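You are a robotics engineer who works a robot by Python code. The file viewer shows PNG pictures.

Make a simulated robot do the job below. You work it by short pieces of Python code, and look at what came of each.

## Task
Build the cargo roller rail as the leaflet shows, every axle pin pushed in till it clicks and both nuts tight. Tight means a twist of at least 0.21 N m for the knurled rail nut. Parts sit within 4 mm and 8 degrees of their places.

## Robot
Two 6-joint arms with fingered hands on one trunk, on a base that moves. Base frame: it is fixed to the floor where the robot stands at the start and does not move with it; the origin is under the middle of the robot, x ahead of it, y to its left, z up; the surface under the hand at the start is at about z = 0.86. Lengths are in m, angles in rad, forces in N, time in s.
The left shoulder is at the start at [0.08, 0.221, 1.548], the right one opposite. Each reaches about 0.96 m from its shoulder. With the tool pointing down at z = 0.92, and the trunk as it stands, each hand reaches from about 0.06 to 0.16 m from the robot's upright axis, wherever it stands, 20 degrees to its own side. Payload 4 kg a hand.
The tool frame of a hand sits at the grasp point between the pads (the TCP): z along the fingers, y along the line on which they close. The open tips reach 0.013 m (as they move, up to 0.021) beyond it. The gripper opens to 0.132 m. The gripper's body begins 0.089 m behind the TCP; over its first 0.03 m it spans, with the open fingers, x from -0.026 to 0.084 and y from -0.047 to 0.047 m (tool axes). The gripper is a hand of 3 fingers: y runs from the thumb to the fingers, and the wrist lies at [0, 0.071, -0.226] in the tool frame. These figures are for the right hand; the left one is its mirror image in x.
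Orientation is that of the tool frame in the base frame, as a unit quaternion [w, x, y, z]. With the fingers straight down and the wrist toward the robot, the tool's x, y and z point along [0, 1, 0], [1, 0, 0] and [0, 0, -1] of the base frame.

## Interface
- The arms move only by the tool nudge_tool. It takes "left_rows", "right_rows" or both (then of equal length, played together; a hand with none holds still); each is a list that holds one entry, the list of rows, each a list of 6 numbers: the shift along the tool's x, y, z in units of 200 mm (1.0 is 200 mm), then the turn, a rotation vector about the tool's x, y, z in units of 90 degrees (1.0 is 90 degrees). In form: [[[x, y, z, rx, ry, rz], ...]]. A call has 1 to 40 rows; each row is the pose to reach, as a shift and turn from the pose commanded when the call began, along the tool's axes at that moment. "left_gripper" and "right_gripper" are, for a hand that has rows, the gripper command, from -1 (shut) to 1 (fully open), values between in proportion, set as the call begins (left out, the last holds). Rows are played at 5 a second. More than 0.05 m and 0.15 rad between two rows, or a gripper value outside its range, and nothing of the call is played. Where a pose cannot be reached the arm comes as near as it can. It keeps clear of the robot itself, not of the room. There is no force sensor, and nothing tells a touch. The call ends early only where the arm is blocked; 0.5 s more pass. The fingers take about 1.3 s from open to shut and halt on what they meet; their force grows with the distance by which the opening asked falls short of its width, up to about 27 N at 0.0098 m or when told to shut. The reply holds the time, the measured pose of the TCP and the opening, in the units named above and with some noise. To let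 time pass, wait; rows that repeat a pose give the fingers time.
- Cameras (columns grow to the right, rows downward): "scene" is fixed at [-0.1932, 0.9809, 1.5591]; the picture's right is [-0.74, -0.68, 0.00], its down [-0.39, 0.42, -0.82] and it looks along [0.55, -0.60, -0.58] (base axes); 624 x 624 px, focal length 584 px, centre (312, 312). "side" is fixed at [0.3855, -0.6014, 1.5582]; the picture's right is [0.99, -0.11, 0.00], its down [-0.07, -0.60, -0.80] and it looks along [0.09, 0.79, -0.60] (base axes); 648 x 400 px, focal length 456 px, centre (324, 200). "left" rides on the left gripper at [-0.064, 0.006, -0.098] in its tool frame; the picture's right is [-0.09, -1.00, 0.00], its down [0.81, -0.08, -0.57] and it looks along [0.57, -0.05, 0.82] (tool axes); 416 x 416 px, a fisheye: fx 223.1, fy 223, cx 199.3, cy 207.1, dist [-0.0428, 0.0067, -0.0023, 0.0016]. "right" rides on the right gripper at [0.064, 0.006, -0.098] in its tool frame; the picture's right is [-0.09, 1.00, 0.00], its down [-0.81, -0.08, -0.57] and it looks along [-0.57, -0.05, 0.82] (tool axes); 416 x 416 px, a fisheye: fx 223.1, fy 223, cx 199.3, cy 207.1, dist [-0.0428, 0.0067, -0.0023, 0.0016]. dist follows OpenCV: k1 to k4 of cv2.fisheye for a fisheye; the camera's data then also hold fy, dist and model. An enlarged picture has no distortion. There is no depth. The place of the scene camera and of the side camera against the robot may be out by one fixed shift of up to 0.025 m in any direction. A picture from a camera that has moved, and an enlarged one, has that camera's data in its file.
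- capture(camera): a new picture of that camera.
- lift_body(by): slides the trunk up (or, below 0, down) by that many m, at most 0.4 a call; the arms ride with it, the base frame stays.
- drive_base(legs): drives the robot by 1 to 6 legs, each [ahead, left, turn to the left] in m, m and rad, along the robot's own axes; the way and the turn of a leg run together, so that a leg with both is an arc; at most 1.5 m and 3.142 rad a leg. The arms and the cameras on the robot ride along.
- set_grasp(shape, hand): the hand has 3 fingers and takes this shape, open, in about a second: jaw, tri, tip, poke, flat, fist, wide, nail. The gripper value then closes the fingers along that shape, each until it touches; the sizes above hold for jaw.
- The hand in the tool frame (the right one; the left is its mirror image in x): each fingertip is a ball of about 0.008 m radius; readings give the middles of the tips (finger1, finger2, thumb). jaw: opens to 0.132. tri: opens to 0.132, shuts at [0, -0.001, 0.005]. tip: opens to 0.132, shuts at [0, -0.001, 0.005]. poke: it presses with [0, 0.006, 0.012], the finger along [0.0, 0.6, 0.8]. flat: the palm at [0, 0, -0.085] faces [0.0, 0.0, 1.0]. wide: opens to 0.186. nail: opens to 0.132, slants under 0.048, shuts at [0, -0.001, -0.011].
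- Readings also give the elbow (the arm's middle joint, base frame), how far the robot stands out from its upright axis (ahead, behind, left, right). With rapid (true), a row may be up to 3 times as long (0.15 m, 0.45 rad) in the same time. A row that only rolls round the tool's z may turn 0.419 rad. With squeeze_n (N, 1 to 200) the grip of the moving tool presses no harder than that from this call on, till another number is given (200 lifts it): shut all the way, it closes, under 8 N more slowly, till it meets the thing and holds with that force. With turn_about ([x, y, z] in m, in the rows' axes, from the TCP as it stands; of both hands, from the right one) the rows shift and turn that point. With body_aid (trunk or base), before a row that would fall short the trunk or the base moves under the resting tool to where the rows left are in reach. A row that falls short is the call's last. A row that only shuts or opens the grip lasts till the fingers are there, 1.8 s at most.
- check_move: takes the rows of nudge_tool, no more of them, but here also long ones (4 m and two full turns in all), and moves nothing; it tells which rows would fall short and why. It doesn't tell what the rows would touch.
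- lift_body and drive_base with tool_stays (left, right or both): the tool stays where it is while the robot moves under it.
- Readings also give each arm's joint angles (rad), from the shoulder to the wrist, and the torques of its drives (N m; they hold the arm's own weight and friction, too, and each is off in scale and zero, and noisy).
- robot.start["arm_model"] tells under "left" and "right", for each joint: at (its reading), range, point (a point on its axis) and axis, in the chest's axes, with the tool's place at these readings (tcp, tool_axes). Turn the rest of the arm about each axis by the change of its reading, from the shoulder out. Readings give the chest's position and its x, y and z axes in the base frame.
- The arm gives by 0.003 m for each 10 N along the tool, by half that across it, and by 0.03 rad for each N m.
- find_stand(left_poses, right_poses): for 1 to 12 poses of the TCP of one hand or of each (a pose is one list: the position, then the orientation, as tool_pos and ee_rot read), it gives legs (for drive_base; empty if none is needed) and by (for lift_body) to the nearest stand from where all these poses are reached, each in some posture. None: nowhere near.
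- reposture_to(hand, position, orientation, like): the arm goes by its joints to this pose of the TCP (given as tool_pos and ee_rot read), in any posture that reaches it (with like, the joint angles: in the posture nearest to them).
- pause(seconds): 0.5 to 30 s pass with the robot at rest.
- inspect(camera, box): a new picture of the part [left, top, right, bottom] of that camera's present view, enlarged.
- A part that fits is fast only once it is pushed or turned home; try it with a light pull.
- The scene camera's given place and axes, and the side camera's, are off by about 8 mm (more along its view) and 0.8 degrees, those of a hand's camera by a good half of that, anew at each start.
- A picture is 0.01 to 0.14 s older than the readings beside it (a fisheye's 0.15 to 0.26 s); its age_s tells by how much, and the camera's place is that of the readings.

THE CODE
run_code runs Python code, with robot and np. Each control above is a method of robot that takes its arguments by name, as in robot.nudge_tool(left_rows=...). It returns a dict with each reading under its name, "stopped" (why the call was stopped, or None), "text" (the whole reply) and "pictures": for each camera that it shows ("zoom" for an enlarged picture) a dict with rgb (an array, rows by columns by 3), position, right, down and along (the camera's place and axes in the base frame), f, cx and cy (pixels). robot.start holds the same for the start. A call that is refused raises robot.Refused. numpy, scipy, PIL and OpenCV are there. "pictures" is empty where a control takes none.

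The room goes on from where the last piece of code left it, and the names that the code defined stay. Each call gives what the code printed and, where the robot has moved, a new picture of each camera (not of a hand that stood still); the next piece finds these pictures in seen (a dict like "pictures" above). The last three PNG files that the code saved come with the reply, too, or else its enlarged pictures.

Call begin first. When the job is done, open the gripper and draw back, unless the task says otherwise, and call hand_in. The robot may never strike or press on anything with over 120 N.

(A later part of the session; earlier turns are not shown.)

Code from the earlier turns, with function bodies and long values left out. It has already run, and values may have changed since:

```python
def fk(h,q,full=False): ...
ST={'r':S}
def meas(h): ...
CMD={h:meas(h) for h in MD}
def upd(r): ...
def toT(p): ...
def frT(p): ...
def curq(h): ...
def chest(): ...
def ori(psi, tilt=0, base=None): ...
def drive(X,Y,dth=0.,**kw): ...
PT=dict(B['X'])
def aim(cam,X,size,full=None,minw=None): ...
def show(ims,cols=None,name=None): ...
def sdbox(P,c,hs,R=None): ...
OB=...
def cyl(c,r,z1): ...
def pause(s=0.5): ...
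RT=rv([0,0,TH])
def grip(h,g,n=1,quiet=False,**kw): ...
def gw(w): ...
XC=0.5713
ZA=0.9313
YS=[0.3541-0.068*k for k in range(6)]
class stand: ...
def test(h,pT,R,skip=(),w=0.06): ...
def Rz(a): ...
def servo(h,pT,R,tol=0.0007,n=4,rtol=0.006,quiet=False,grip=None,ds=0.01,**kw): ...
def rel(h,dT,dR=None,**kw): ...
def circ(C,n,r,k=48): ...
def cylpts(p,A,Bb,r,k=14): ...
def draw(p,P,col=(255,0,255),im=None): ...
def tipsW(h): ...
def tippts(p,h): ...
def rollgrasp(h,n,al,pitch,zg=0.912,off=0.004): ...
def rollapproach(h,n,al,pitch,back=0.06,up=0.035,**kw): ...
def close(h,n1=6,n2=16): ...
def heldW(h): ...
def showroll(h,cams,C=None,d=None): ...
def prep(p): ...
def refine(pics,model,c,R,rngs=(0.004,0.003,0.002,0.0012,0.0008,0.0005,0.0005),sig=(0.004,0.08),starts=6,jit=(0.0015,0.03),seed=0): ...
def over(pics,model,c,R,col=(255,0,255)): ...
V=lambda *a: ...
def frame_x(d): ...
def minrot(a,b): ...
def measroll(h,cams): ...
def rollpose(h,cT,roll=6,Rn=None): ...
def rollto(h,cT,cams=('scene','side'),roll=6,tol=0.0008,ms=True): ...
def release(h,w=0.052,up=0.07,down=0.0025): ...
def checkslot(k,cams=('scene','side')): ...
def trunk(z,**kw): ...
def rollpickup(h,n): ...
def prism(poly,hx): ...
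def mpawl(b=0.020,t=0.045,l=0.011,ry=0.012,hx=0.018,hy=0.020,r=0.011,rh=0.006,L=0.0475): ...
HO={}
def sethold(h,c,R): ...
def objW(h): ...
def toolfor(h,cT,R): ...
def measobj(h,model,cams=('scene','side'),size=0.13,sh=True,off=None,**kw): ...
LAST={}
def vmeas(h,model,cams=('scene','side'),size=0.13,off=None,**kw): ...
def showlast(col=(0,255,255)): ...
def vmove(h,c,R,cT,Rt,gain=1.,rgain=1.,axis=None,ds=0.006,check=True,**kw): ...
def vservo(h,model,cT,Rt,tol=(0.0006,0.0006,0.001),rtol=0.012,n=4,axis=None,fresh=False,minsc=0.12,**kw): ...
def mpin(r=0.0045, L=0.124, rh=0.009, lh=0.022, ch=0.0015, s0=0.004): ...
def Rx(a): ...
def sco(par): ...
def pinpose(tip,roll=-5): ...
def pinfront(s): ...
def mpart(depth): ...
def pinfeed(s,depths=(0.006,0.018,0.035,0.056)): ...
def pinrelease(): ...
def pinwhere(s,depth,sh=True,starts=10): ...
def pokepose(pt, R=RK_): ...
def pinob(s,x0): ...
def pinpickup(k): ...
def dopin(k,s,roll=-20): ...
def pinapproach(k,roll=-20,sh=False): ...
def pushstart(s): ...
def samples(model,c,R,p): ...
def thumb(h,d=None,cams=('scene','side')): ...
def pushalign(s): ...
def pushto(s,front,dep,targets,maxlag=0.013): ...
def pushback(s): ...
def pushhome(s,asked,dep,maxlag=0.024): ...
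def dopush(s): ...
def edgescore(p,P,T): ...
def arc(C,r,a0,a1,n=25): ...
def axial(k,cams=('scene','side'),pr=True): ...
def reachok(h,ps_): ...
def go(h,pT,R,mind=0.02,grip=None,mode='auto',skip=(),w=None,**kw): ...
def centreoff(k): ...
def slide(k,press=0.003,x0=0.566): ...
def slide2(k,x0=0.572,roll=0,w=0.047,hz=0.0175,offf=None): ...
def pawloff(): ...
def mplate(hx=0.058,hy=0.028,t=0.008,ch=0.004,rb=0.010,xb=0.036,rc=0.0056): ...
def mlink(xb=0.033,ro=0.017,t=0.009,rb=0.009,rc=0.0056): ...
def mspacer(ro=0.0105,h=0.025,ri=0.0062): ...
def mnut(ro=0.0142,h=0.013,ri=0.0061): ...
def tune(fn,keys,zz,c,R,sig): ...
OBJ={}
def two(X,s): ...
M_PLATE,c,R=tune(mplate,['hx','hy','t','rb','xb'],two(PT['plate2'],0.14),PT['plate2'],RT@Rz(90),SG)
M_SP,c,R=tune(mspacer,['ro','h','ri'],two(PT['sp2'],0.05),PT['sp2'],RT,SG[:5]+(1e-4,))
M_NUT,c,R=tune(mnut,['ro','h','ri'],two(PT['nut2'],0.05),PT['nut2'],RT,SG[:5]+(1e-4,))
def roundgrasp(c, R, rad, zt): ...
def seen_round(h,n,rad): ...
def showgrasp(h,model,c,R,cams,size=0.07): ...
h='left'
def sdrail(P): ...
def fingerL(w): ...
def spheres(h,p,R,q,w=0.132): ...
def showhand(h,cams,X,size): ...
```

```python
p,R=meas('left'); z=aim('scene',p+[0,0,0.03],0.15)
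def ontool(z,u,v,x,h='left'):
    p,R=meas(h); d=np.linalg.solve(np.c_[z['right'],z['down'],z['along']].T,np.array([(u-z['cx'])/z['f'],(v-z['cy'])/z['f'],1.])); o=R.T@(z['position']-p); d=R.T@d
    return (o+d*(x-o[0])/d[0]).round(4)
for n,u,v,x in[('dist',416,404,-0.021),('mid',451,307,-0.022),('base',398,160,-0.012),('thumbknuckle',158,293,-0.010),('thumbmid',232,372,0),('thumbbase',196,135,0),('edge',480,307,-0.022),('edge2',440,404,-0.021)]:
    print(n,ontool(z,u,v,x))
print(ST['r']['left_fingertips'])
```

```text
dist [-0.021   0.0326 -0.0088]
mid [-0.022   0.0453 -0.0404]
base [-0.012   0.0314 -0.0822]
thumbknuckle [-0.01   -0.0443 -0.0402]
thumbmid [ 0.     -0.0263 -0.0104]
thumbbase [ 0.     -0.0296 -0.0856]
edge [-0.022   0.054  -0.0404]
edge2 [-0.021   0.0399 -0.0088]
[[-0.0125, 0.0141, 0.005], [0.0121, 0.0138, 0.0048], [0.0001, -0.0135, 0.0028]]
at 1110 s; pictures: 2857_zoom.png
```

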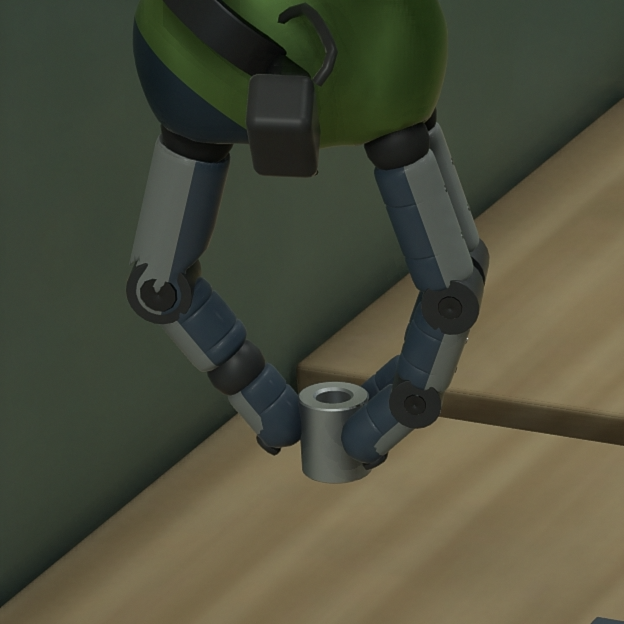

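```python
def fingerL(w):
    L=[]; yt=w/2+0.008; k=np.clip((w-0.014)/0.118,-0.2,1.5)
    F=np.array([[yt,0.005,0.008],[yt+0.017*(1-k)+0.0*k,-0.009-0.008*k,0.009],[0.046+0.016*k,-0.041-0.006*k,0.010],[0.031,-0.085,0.011]])
    Tb=np.array([[yt,0.004,0.0088],[yt+0.012*(1-k),-0.011-0.006*k,0.009],[0.046+0.016*k,-0.041-0.006*k,0.0105],[0.031,-0.085,0.011]])
    for A,xs,sg in((F,(0.012,-0.012),1),(Tb,(0,),-1)):
        for i in range(3):
            for s in np.linspace(0,1,4,endpoint=False):
                y,z,r=A[i]*(1-s)+A[i+1]*s
                L+=[[x,sg*y,z,r] for x in xs]
    return L
for psi in(-140,-150):
    print(psi,[test(h,[XC,0.4291,0.917],ori(psi),w=w,skip=['stud1']) for w in (0.014,0.03)])
R1=ori(-148)
go(h,[0.60,0.25,1.08],ori(-150))
go(h,[XC,0.4291,1.0],R1,skip=['stud1'])
pause(); c,R=vmeas(h,M_SP,size=0.08)
print(toT(c),RT.T@R[:,2],LAST['sc'],LAST['shift']*1000,HO[h][0]*1000)
showlast()
```

```text
-140 [((0.007, 'rail'), 15, 0.35, [0.29, 0.09, 1.57, -0.31, -1.03, -2.65]), ((0.004, 'rail'), 15, 0.35, [0.29, 0.09, 1.57, -0.31, -1.03, -2.65])]
-150 [((0.009, 'rail'), 9, 0.12, [0.32, 0.08, 1.59, -0.16, -0.98, -2.89]), ((0.005, 'rail'), 9, 0.12, [0.32, 0.08, 1.59, -0.16, -0.98, -2.89])]
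left at [0.5975 0.2499 1.0851] err mm [-2.5 -0.1  5.1] rot [ 0.    -0.003 -0.   ] w 0.0141
left at [0.5682 0.4319 0.9991] err mm [-3.1  2.8 -0.9] rot [-0.002  0.001 -0.002] w 0.0142
[0.5638 0.4307 1.0029] [-0.0401 -0.0204  0.999 ] [0.55 0.21] [-0.9664 -0.1369  0.6938] [-0.7601  4.2116 -4.0385]
at 1113 s; pictures: scene, left, side, v0093.png
```

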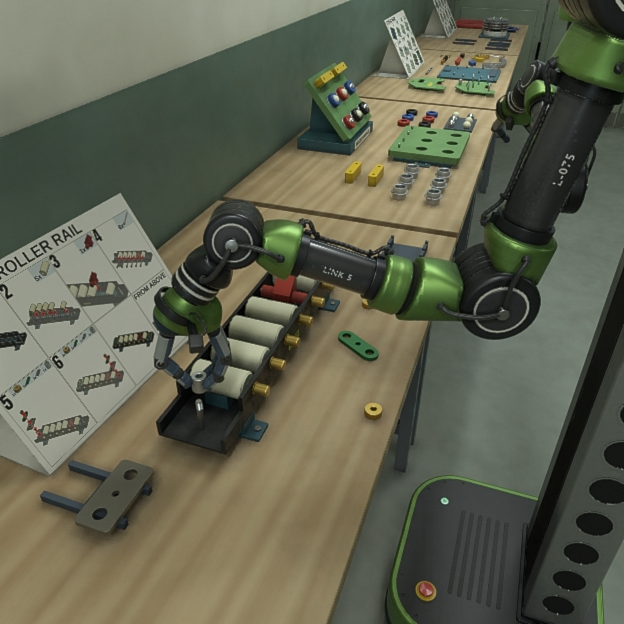

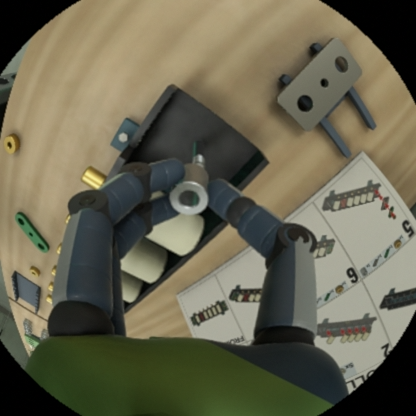

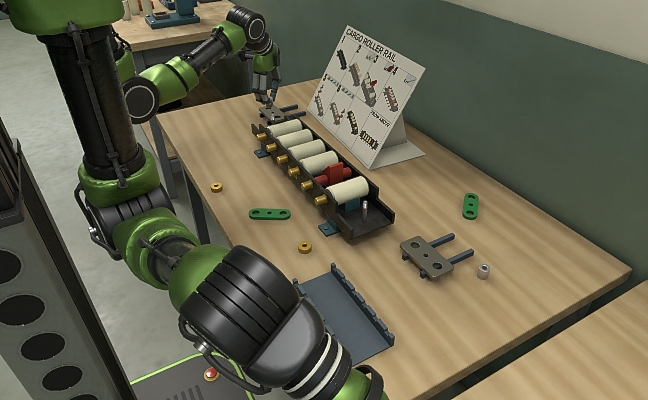

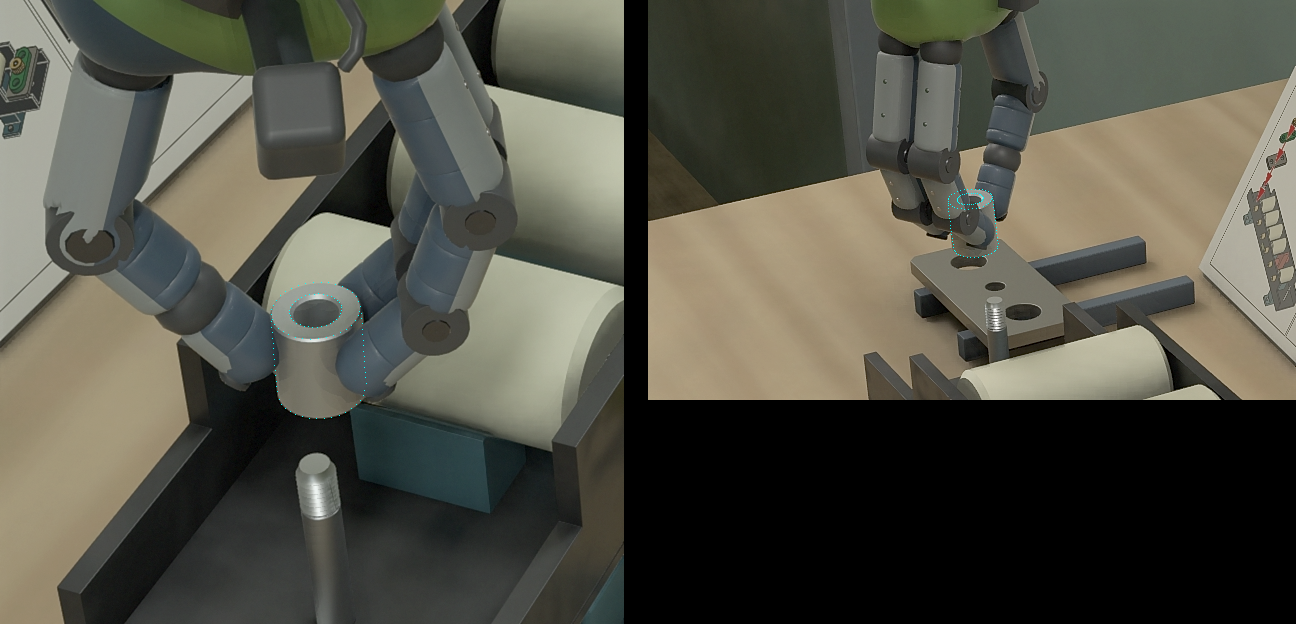

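```python
S1=toT(PT['stud1']); S2=toT(PT['stud2'])
ok=vservo(h,M_SP,[S1[0],S1[1],0.9495+0.0255+0.004],RT,tol=(0.0005,0.0006,0.0015),rtol=0.015,axis=2,size=0.07)
print(ok); showlast()
```

```text
1 err [ 1.7 -1.8  0.8] rot [8. 5. 0.] shift [ 0.6  1.  -1.7] [0.53 0.19]
  2 err [ 1.4 -1.  -0.5] rot [8. 9. 0.] shift [-0.1 -1.3  2.1] [0.53 0.25]
  3 err [0.2 0.6 0.6] rot [-2. -3.  0.] shift [ 1.2  0.1 -0.2] [0.54 0.19]
  4 err [ 0.5 -0.1 -0.5] rot [-5. -6.  0.] shift [ 0.2 -0.3 -0.3] [0.56 0.21]
True
at 1119 s; pictures: scene, left, side, v0094.png
```

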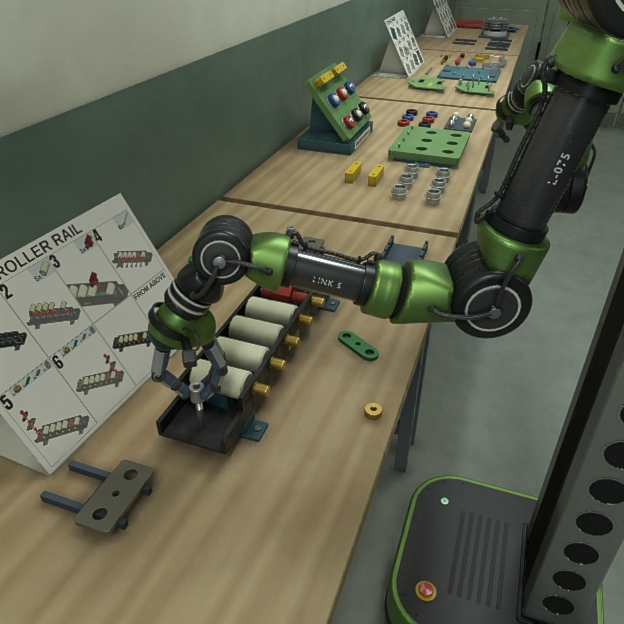

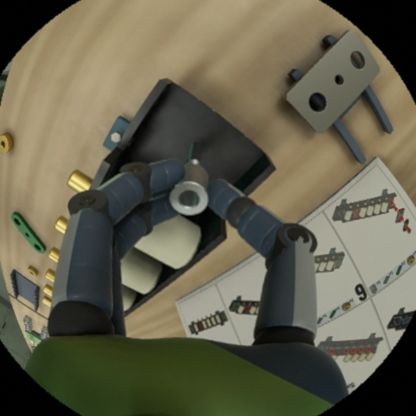

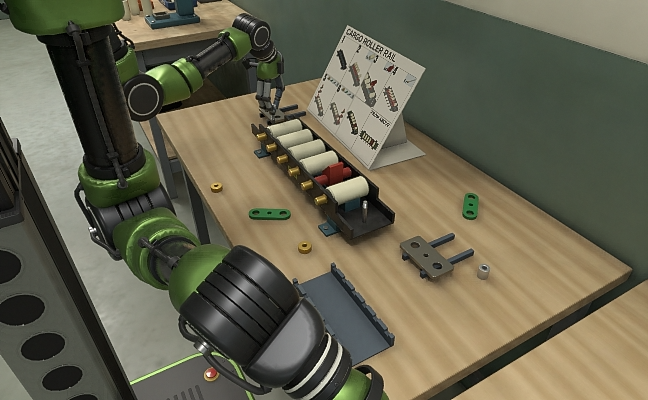

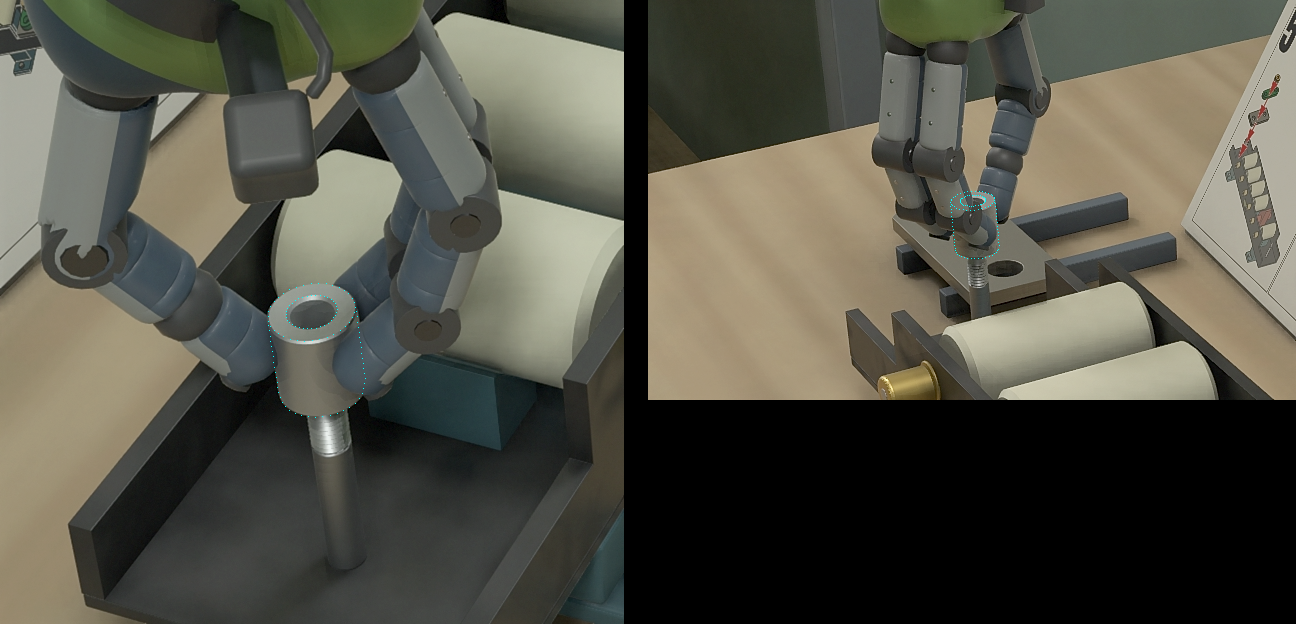

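```python
def rep(h,model,tgt,**kw):
    pause(); c,R=vmeas(h,model,**kw); print('obj',((toT(c)-[tgt[0],tgt[1],0])*1000).round(1),'tilt',(RT.T@R[:,2]*1000).round(0)[:2],'yaw %.1f'%np.degrees(np.arctan2(*(RT.T@R[:,0])[[1,0]])),'shift',(LAST['shift']*1000).round(1),LAST['sc'],'tcp-cmd',(RT.T@(meas(h)[0]-CMD[h][0])*1000).round(1)); return c,R
rel(h,[0,0,-0.010],ds=0.003); c,R=rep(h,M_SP,S1,size=0.07)
if abs(LAST['shift'][2])<0.002:
    rel(h,[0,0,-0.015],ds=0.004); c,R=rep(h,M_SP,S1,size=0.07)
showlast()
```

```text
obj [ -0.3  -0.6 968.6] tilt [-5. -1.] yaw 12.1 shift [-0.8  1.2 -0.8] [0.59 0.23] tcp-cmd [-2.  -0.1  0.2]
obj [  0.5  -0.7 952.8] tilt [-2. -0.] yaw 12.1 shift [-0.3 -0.3 -0.1] [0.6  0.22] tcp-cmd [-0.9  0.1 -0.5]
at 1122 s; pictures: scene, left, side, v0095.png
```

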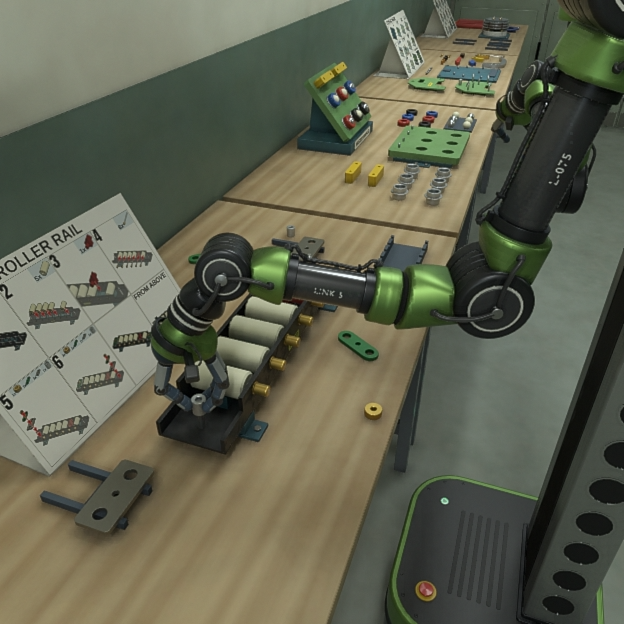

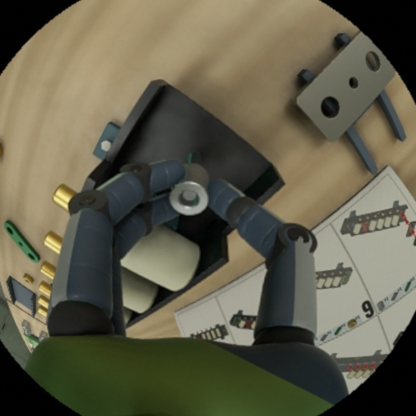

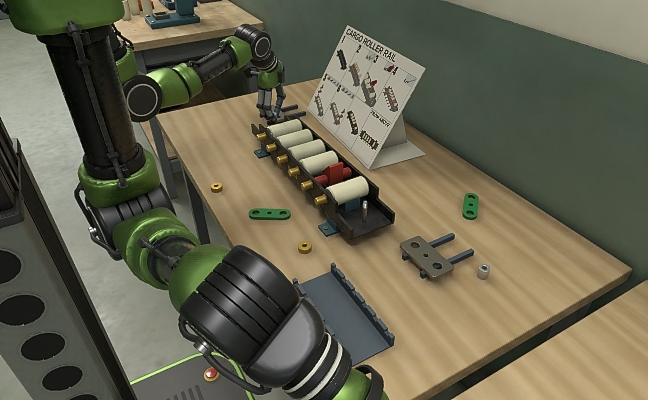

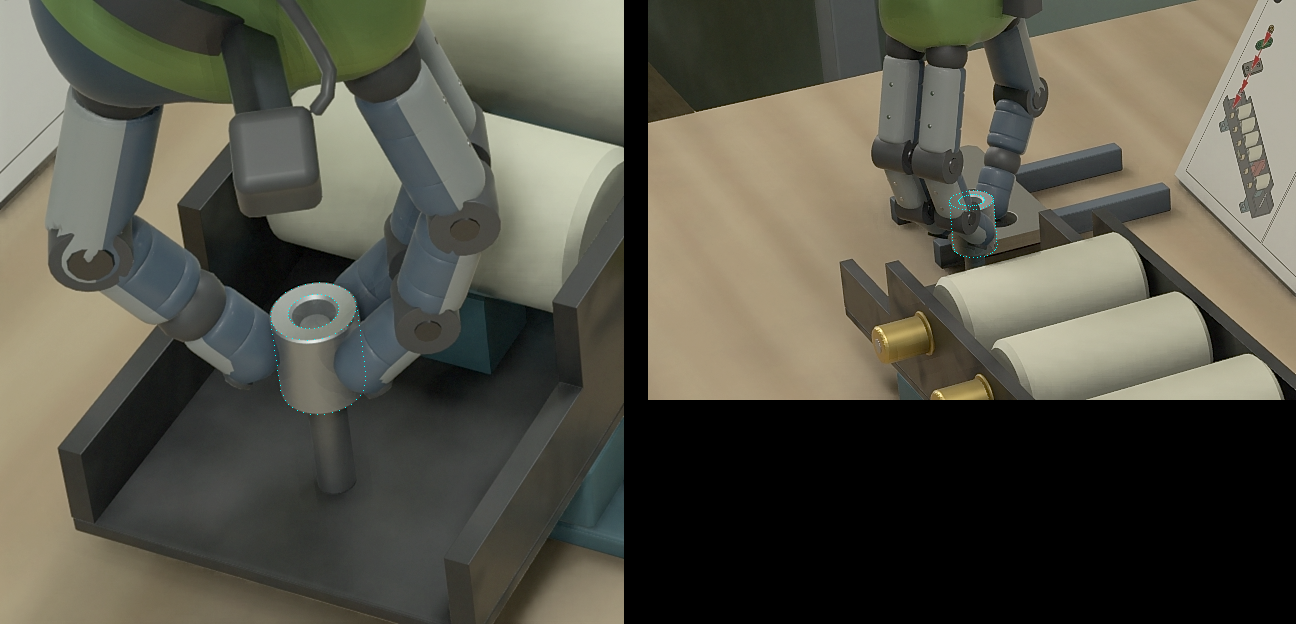

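```python
rel(h,[0,0.0003,-0.0245],ds=0.005); c,R=rep(h,M_SP,S1,size=0.07,cams=('scene','left'))
rel(h,[0,0,0.9207-c[2]],ds=0.003); c,R=rep(h,M_SP,S1,size=0.07,cams=('scene',),sig=(0.0008,0.0008,0.003,0.02,0.02,0.02))
showlast()
grip(h,gw(0.026),2); pause()
rel(h,[0,0,0.05],ds=0.008); rel(h,[0,0,0.06]); pause()
zz=two(frT([S1[0],S1[1],0.92]),0.08); c,R,sc=refine(zz[:1],M_SP,frT([S1[0],S1[1],0.92]),RT,sig=(0.0005,0.0005,0.003,0.01,0.01,0.01)); print(toT(c),sc); show(over(zz,M_SP,c,R))
```

```text
obj [  0.1   0.4 930.3] tilt [-8.  7.] yaw 12.1 shift [-0.7 -0.4  0.9] [0.49 0.46] tcp-cmd [-0.7  1.4  0.6]
obj [  0.2  -1.3 918.6] tilt [-7.  8.] yaw 12.2 shift [ 0.4  0.3 -0.3] [0.51] tcp-cmd [-0.9 -0.6 -1.2]
w 0.0258 [[-0.012, 0.0215, 0.0053], [0.012, 0.0215, 0.005], [0.0001, -0.0218, 0.0044]]
[0.5712 0.429  0.9199] [0.38]
at 1131 s; pictures: scene, left, side, v0096.png, v0097.png
```

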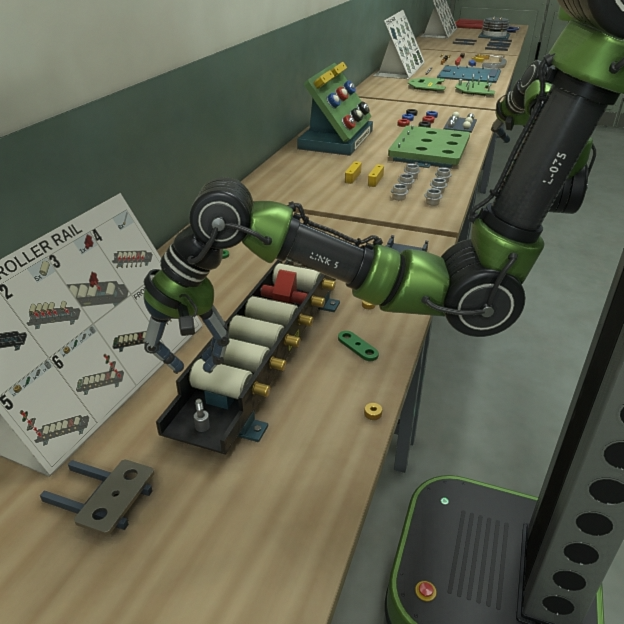

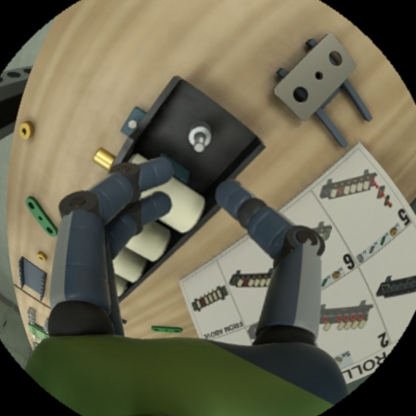

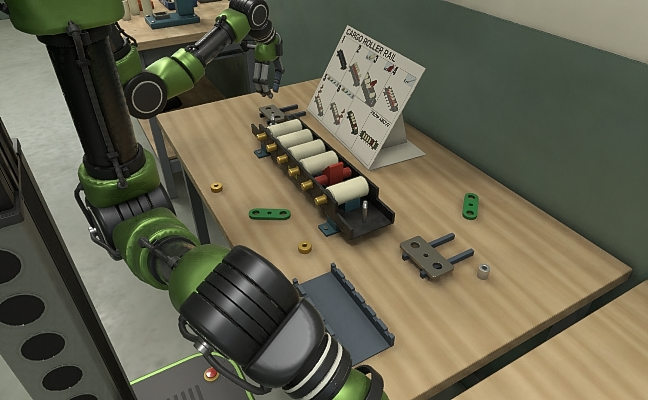

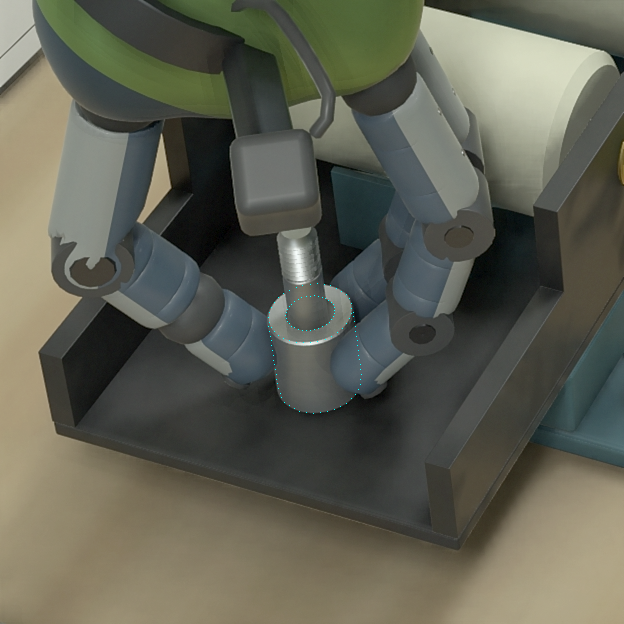

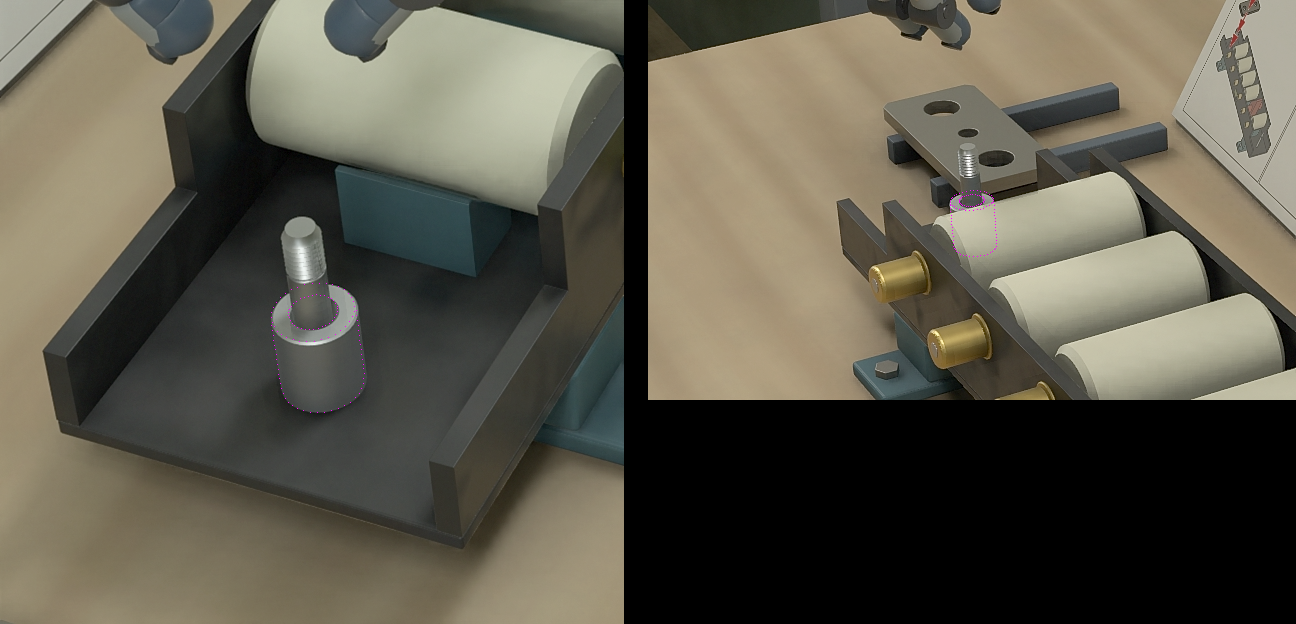

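```python
cP,RP=OBJ['plate1']; print(toT(cP),np.degrees(np.arctan2(*(RT.T@RP[:,0])[[1,0]])))
for Y in (0.30,0.36,0.42):
  for z in (1.48,1.54):
    with stand(0.044,Y,z):
        print(Y,z,test(h,toT(cP)+[0,0,0.002],ori(-90),w=0.132,skip=['plate1']),test(h,[XC,0.4291,0.929],ori(-180),w=0.116),test(h,[XC,0.4291,1.0],ori(-180),w=0.116))
print(curq('right'),toT(meas('right')[0]))
```

```text
[0.6314 0.5739 0.8808] 90.03284337427104
0.3 1.48 ((0.011, 'table'), 0, 0.41, [-0.03, 0.36, 1.22, -0.7, -1.6, -1.55]) ((0.001, 'rail'), 24, 0.11, [-0.24, 0.03, 1.79, -0.17, -1.14, -2.89]) ((0.044, 'rail'), 0, 0.08, [-0.24, 0.07, 1.95, -0.15, -1.34, -2.92])
0.3 1.54 ((0.011, 'table'), 0, 0.56, [-0.03, 0.4, 0.98, -0.7, -1.45, -1.42]) ((0.001, 'rail'), 24, 0.15, [-0.24, 0.02, 1.63, -0.18, -0.97, -2.85]) ((0.044, 'rail'), 0, 0.11, [-0.24, 0.03, 1.82, -0.16, -1.17, -2.89])
0.36 1.48 ((0.011, 'table'), 0, 0.34, [-0.15, 0.37, 1.2, -0.69, -1.67, -1.46]) ((0.001, 'rail'), 24, 0.26, [-0.38, 0.07, 1.74, -0.26, -1.16, -2.74]) ((0.044, 'rail'), 0, 0.21, [-0.38, 0.12, 1.9, -0.24, -1.36, -2.79])
0.36 1.54 ((0.011, 'table'), 0, 0.49, [-0.15, 0.42, 0.95, -0.69, -1.51, -1.33]) ((0.001, 'rail'), 24, 0.32, [-0.38, 0.07, 1.57, -0.29, -1.0, -2.68]) ((0.044, 'rail'), 0, 0.26, [-0.38, 0.08, 1.76, -0.26, -1.19, -2.75])
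0.42 1.48 ((0.011, 'table'), 0, 0.28, [-0.26, 0.41, 1.14, -0.68, -1.72, -1.35]) ((0.001, 'rail'), 24, 0.4, [-0.51, 0.14, 1.65, -0.34, -1.19, -2.6]) ((0.044, 'rail'), 0, 0.33, [-0.51, 0.18, 1.81, -0.32, -1.38, -2.67])
0.42 1.54 ((0.011, 'table'), 0, 0.45, [-0.26, 0.46, 0.87, -0.67, -1.56, -1.22]) ((0.001, 'rail'), 24, 0.47, [-0.51, 0.14, 1.48, -0.37, -1.02, -2.53]) ((0.044, 'rail'), 0, 0.39, [-0.51, 0.15, 1.68, -0.34, -1.22, -2.61])
[ 1.407 -0.202  2.206  0.408 -1.204  1.7  ] [ 0.1919 -0.612   1.0762]
at 1131 s; pictures: none, as the robot has not moved
```

```python
go(h,[0.56,0.40,1.08],ori(-140),grip=1)
drive(0.044,0.35); trunk(1.52)
cP,RP=OBJ['plate1']; gP=toT(cP)+[0,0,-0.00375+0.0045+0.0005]
go(h,gP+[0,0,0.10],ori(-90))
go(h,gP+[0,0,0.025],ori(-90),skip=['plate1'],mind=0.015)
servo(h,gP+[0,0,0.02],ori(-90))
print(np.array(ST['r']['left_fingertips']))
showgrasp(h,M_PLATE,cP,RP,('scene','side','left'),size=0.17)
```

```text
left at [0.5571 0.3982 1.0797] err mm [-2.9 -1.8 -0.3] rot [ 0.002 -0.001  0.008] w 0.1252
base [ 0.0443  0.3412 -0.0113] None
left at [0.6316 0.5723 0.9801] err mm [ 0.2 -1.6 -2. ] rot [ 0.007  0.003 -0.001] w 0.132
left at [0.6337 0.5745 0.9043] err mm [ 2.3  0.6 -2.8] rot [ 0.005  0.003 -0.004] w 0.132
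servo 4 at [0.6311 0.5738 0.9012] err [-0.3 -0.1 -0.9] rot [-2.  0.  5.] cmd-tgt [-1.1  0.1  0.2]
[[-0.0119  0.0731  0.0053]
 [ 0.0124  0.0747  0.0044]
 [-0.0002 -0.0751  0.0046]]
at 1142 s; pictures: scene, right, left, side, v0098.png
```

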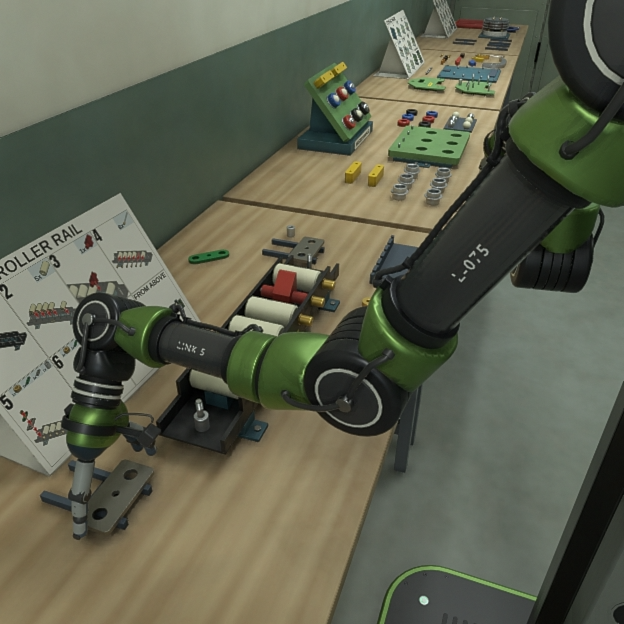

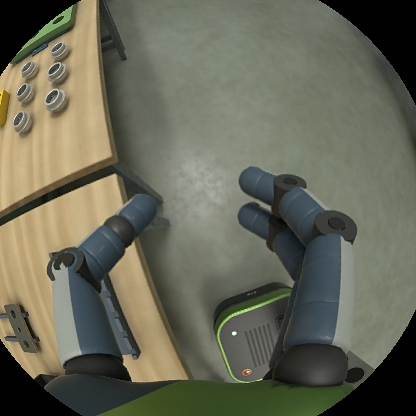

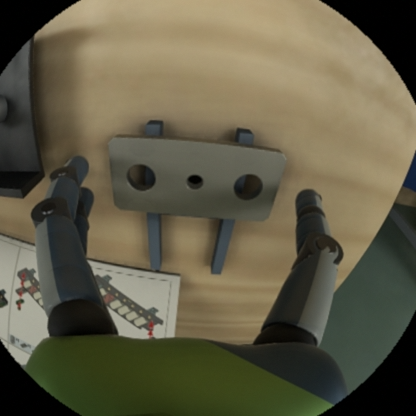

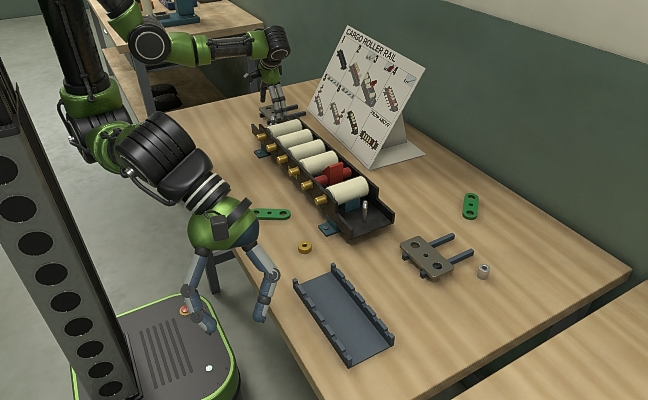

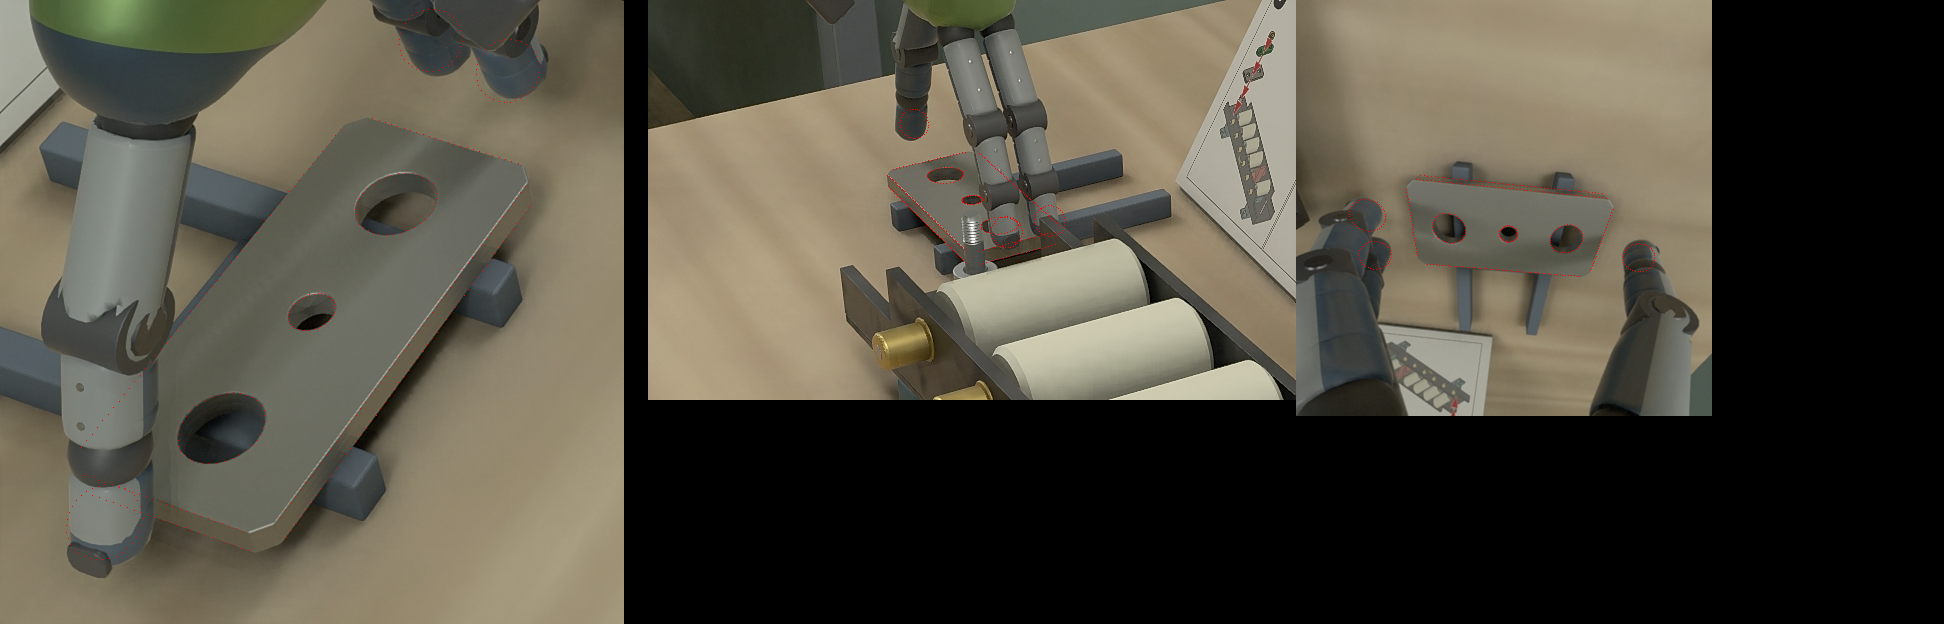

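```python
rel(h,[0,0,-0.019],ds=0.005)
servo(h,gP,ori(-90),tol=0.0008)
print(toT(tipsW(h)[0]),toT(tipsW(h)[1]),toT(tipsW(h)[2]))
zz=[aim('left',cP,0.17)]; c,R,sc=refine(zz,M_PLATE,cP,RP,sig=(0.003,0.003,0.003,0.01,0.01,0.01)); print('hand cam sees plate off',RT.T@(c-cP)*1000,sc)
showgrasp(h,M_PLATE,cP,RP,('scene','side','left'),size=0.17)
```

```text
servo 0 at [0.6311 0.5741 0.8821] err [-0.2  0.2  0. ] rot [-4.  1.  3.] cmd-tgt [-1.1  0.1  1.2]
[0.6194 0.5009 0.8771] [0.6437 0.4994 0.878 ] [0.6307 0.6492 0.8772]
hand cam sees plate off [0.9573 0.2975 0.2525] [0.51]
at 1144 s; pictures: scene, left, side, v0099.png
```

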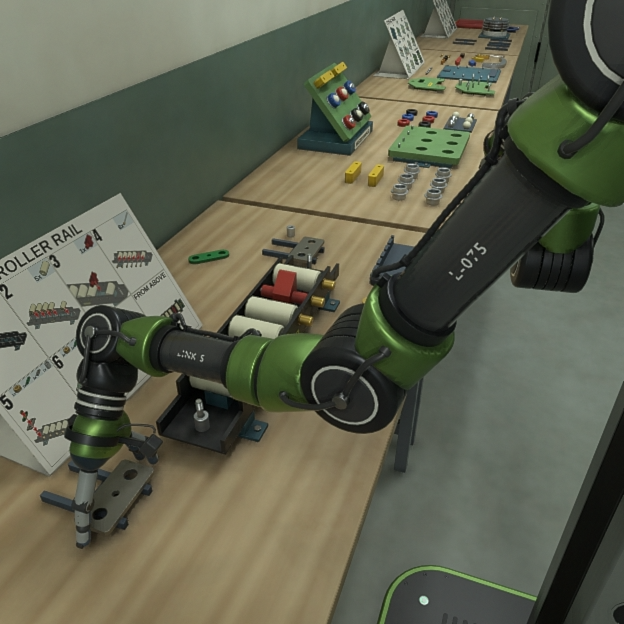

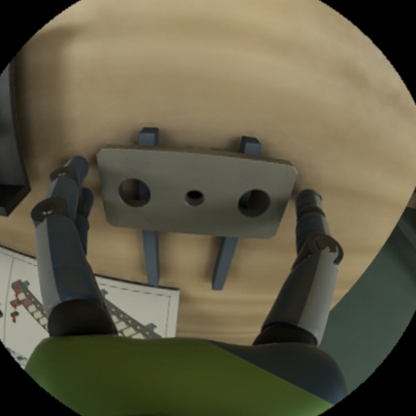

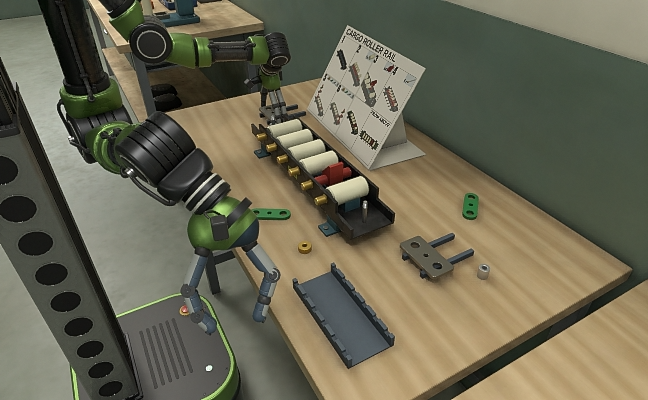

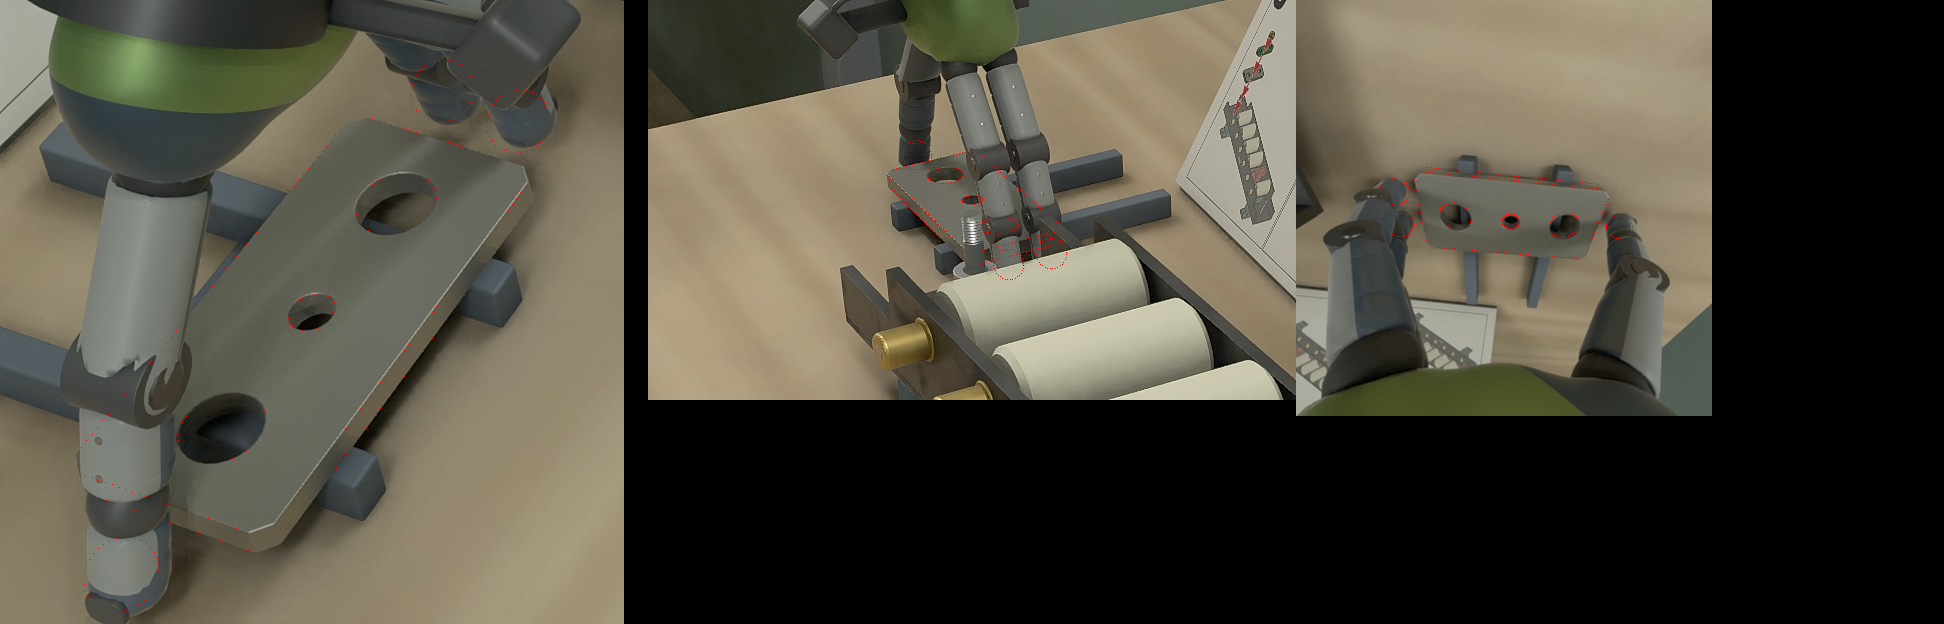

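```python
close(h,6,18); pause()
sethold(h,cP,RP); OB['rest1']=lambda P:sdbox(P,[0.66,0.574,0.866],[0.065,0.04,0.0075]); OB.pop('plate1')
rel(h,[0,0,0.02],ds=0.005); c,R=rep(h,M_PLATE,toT(cP),size=0.16,cams=('scene','side','left'))
print(HO[h][0]*1000); showlast()
```

```text
w 0.1135 [[-0.0127, 0.064, 0.0049], [0.0119, 0.0636, 0.0061], [0.0004, -0.0644, 0.0039]]
w 0.111 [[-0.0127, 0.064, 0.0049], [0.0119, 0.0636, 0.0061], [0.0004, -0.0647, 0.0031]]
obj [ -0.9  -0.5 901.1] tilt [ 1. -4.] yaw 90.1 shift [-0.5  0.4  0.1] [0.63 0.35 0.47] tcp-cmd [ 0.1 -0.6 -1.1]
[0.0421 0.0257 0.966 ]
at 1149 s; pictures: scene, left, side, v0100.png
```

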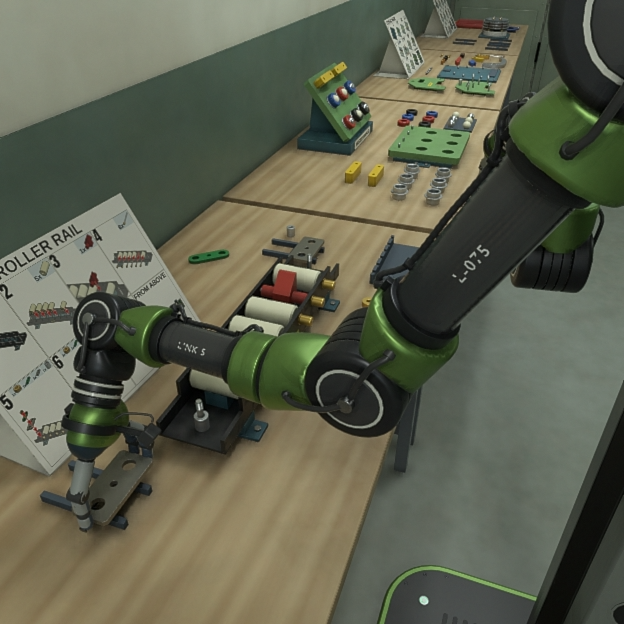

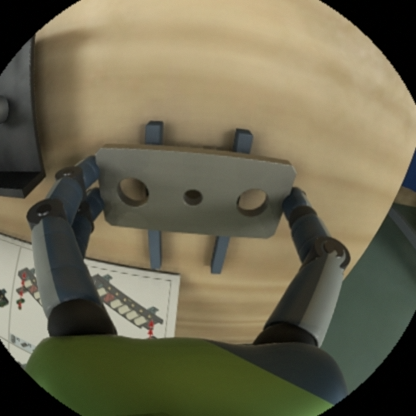

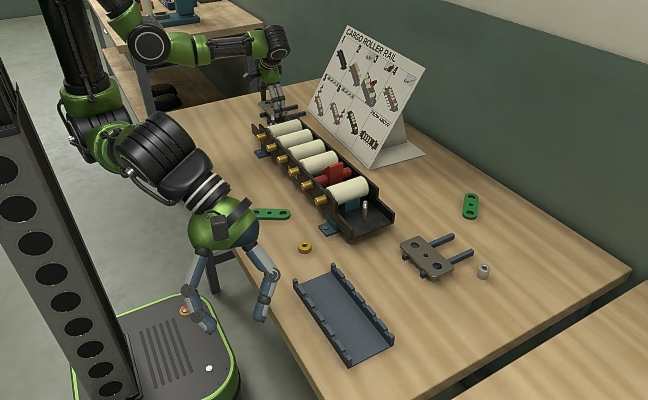

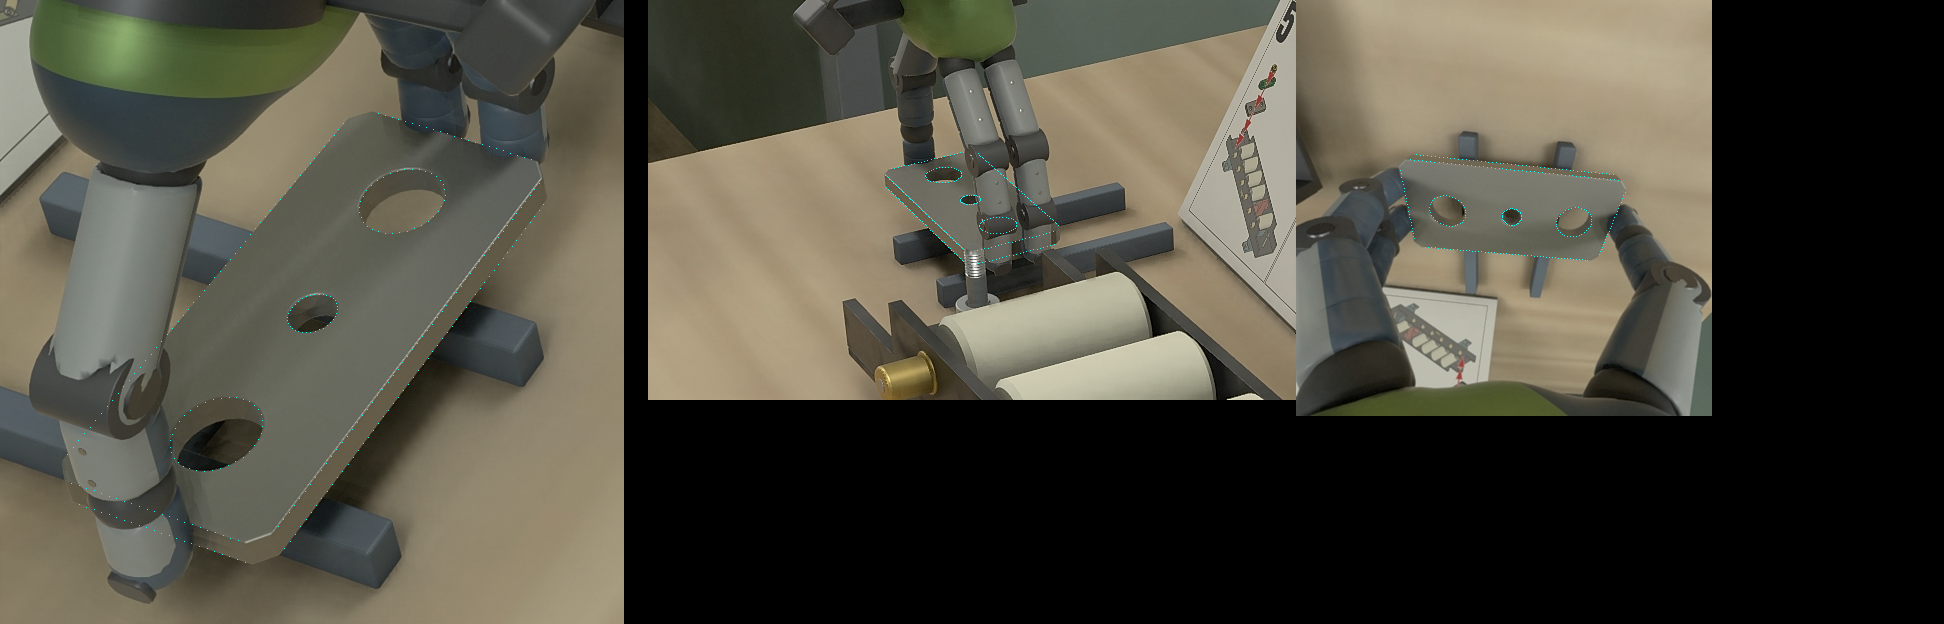

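```python
go(h,[0.60,0.56,1.0],ori(-90),mind=0.012)
go(h,[0.575,0.50,1.01],ori(-150))
pT,Rh=toolfor(h,[S1[0],S1[1],0.985],RT); go(h,pT,Rh,mind=0.012)
c,R=rep(h,M_PLATE,S1,size=0.16)
ok=vservo(h,M_PLATE,[S1[0],S1[1],0.9495+0.0075+0.003],RT,tol=(0.0005,0.0005,0.0012),rtol=0.008,size=0.15)
print(ok); showlast()
```

```text
left at [0.5979 0.558  1.0035] err mm [-2.1 -2.   3.5] rot [ 0.005  0.003 -0.004] w 0.1109
left at [0.5729 0.4992 1.0095] err mm [-2.1 -0.8 -0.5] rot [ 0.004 -0.001 -0.   ] w 0.1109
left at [0.572  0.4269 0.9844] err mm [ 0.7 -2.3 -1.6] rot [ 0.003 -0.004 -0.001] w 0.1109
obj [ -1.   -3.4 982.2] tilt [-7. -3.] yaw -0.4 shift [-1.6 -1.4 -1.2] [0.65 0.65] tcp-cmd [ 0.6 -2.1 -1.6]
  1 err [ 0.3 -0.1  1. ] rot [1. 2. 3.] shift [-0.9 -0.7  0.6] [0.61 0.64]
True
at 1156 s; pictures: scene, left, side, v0101.png
```

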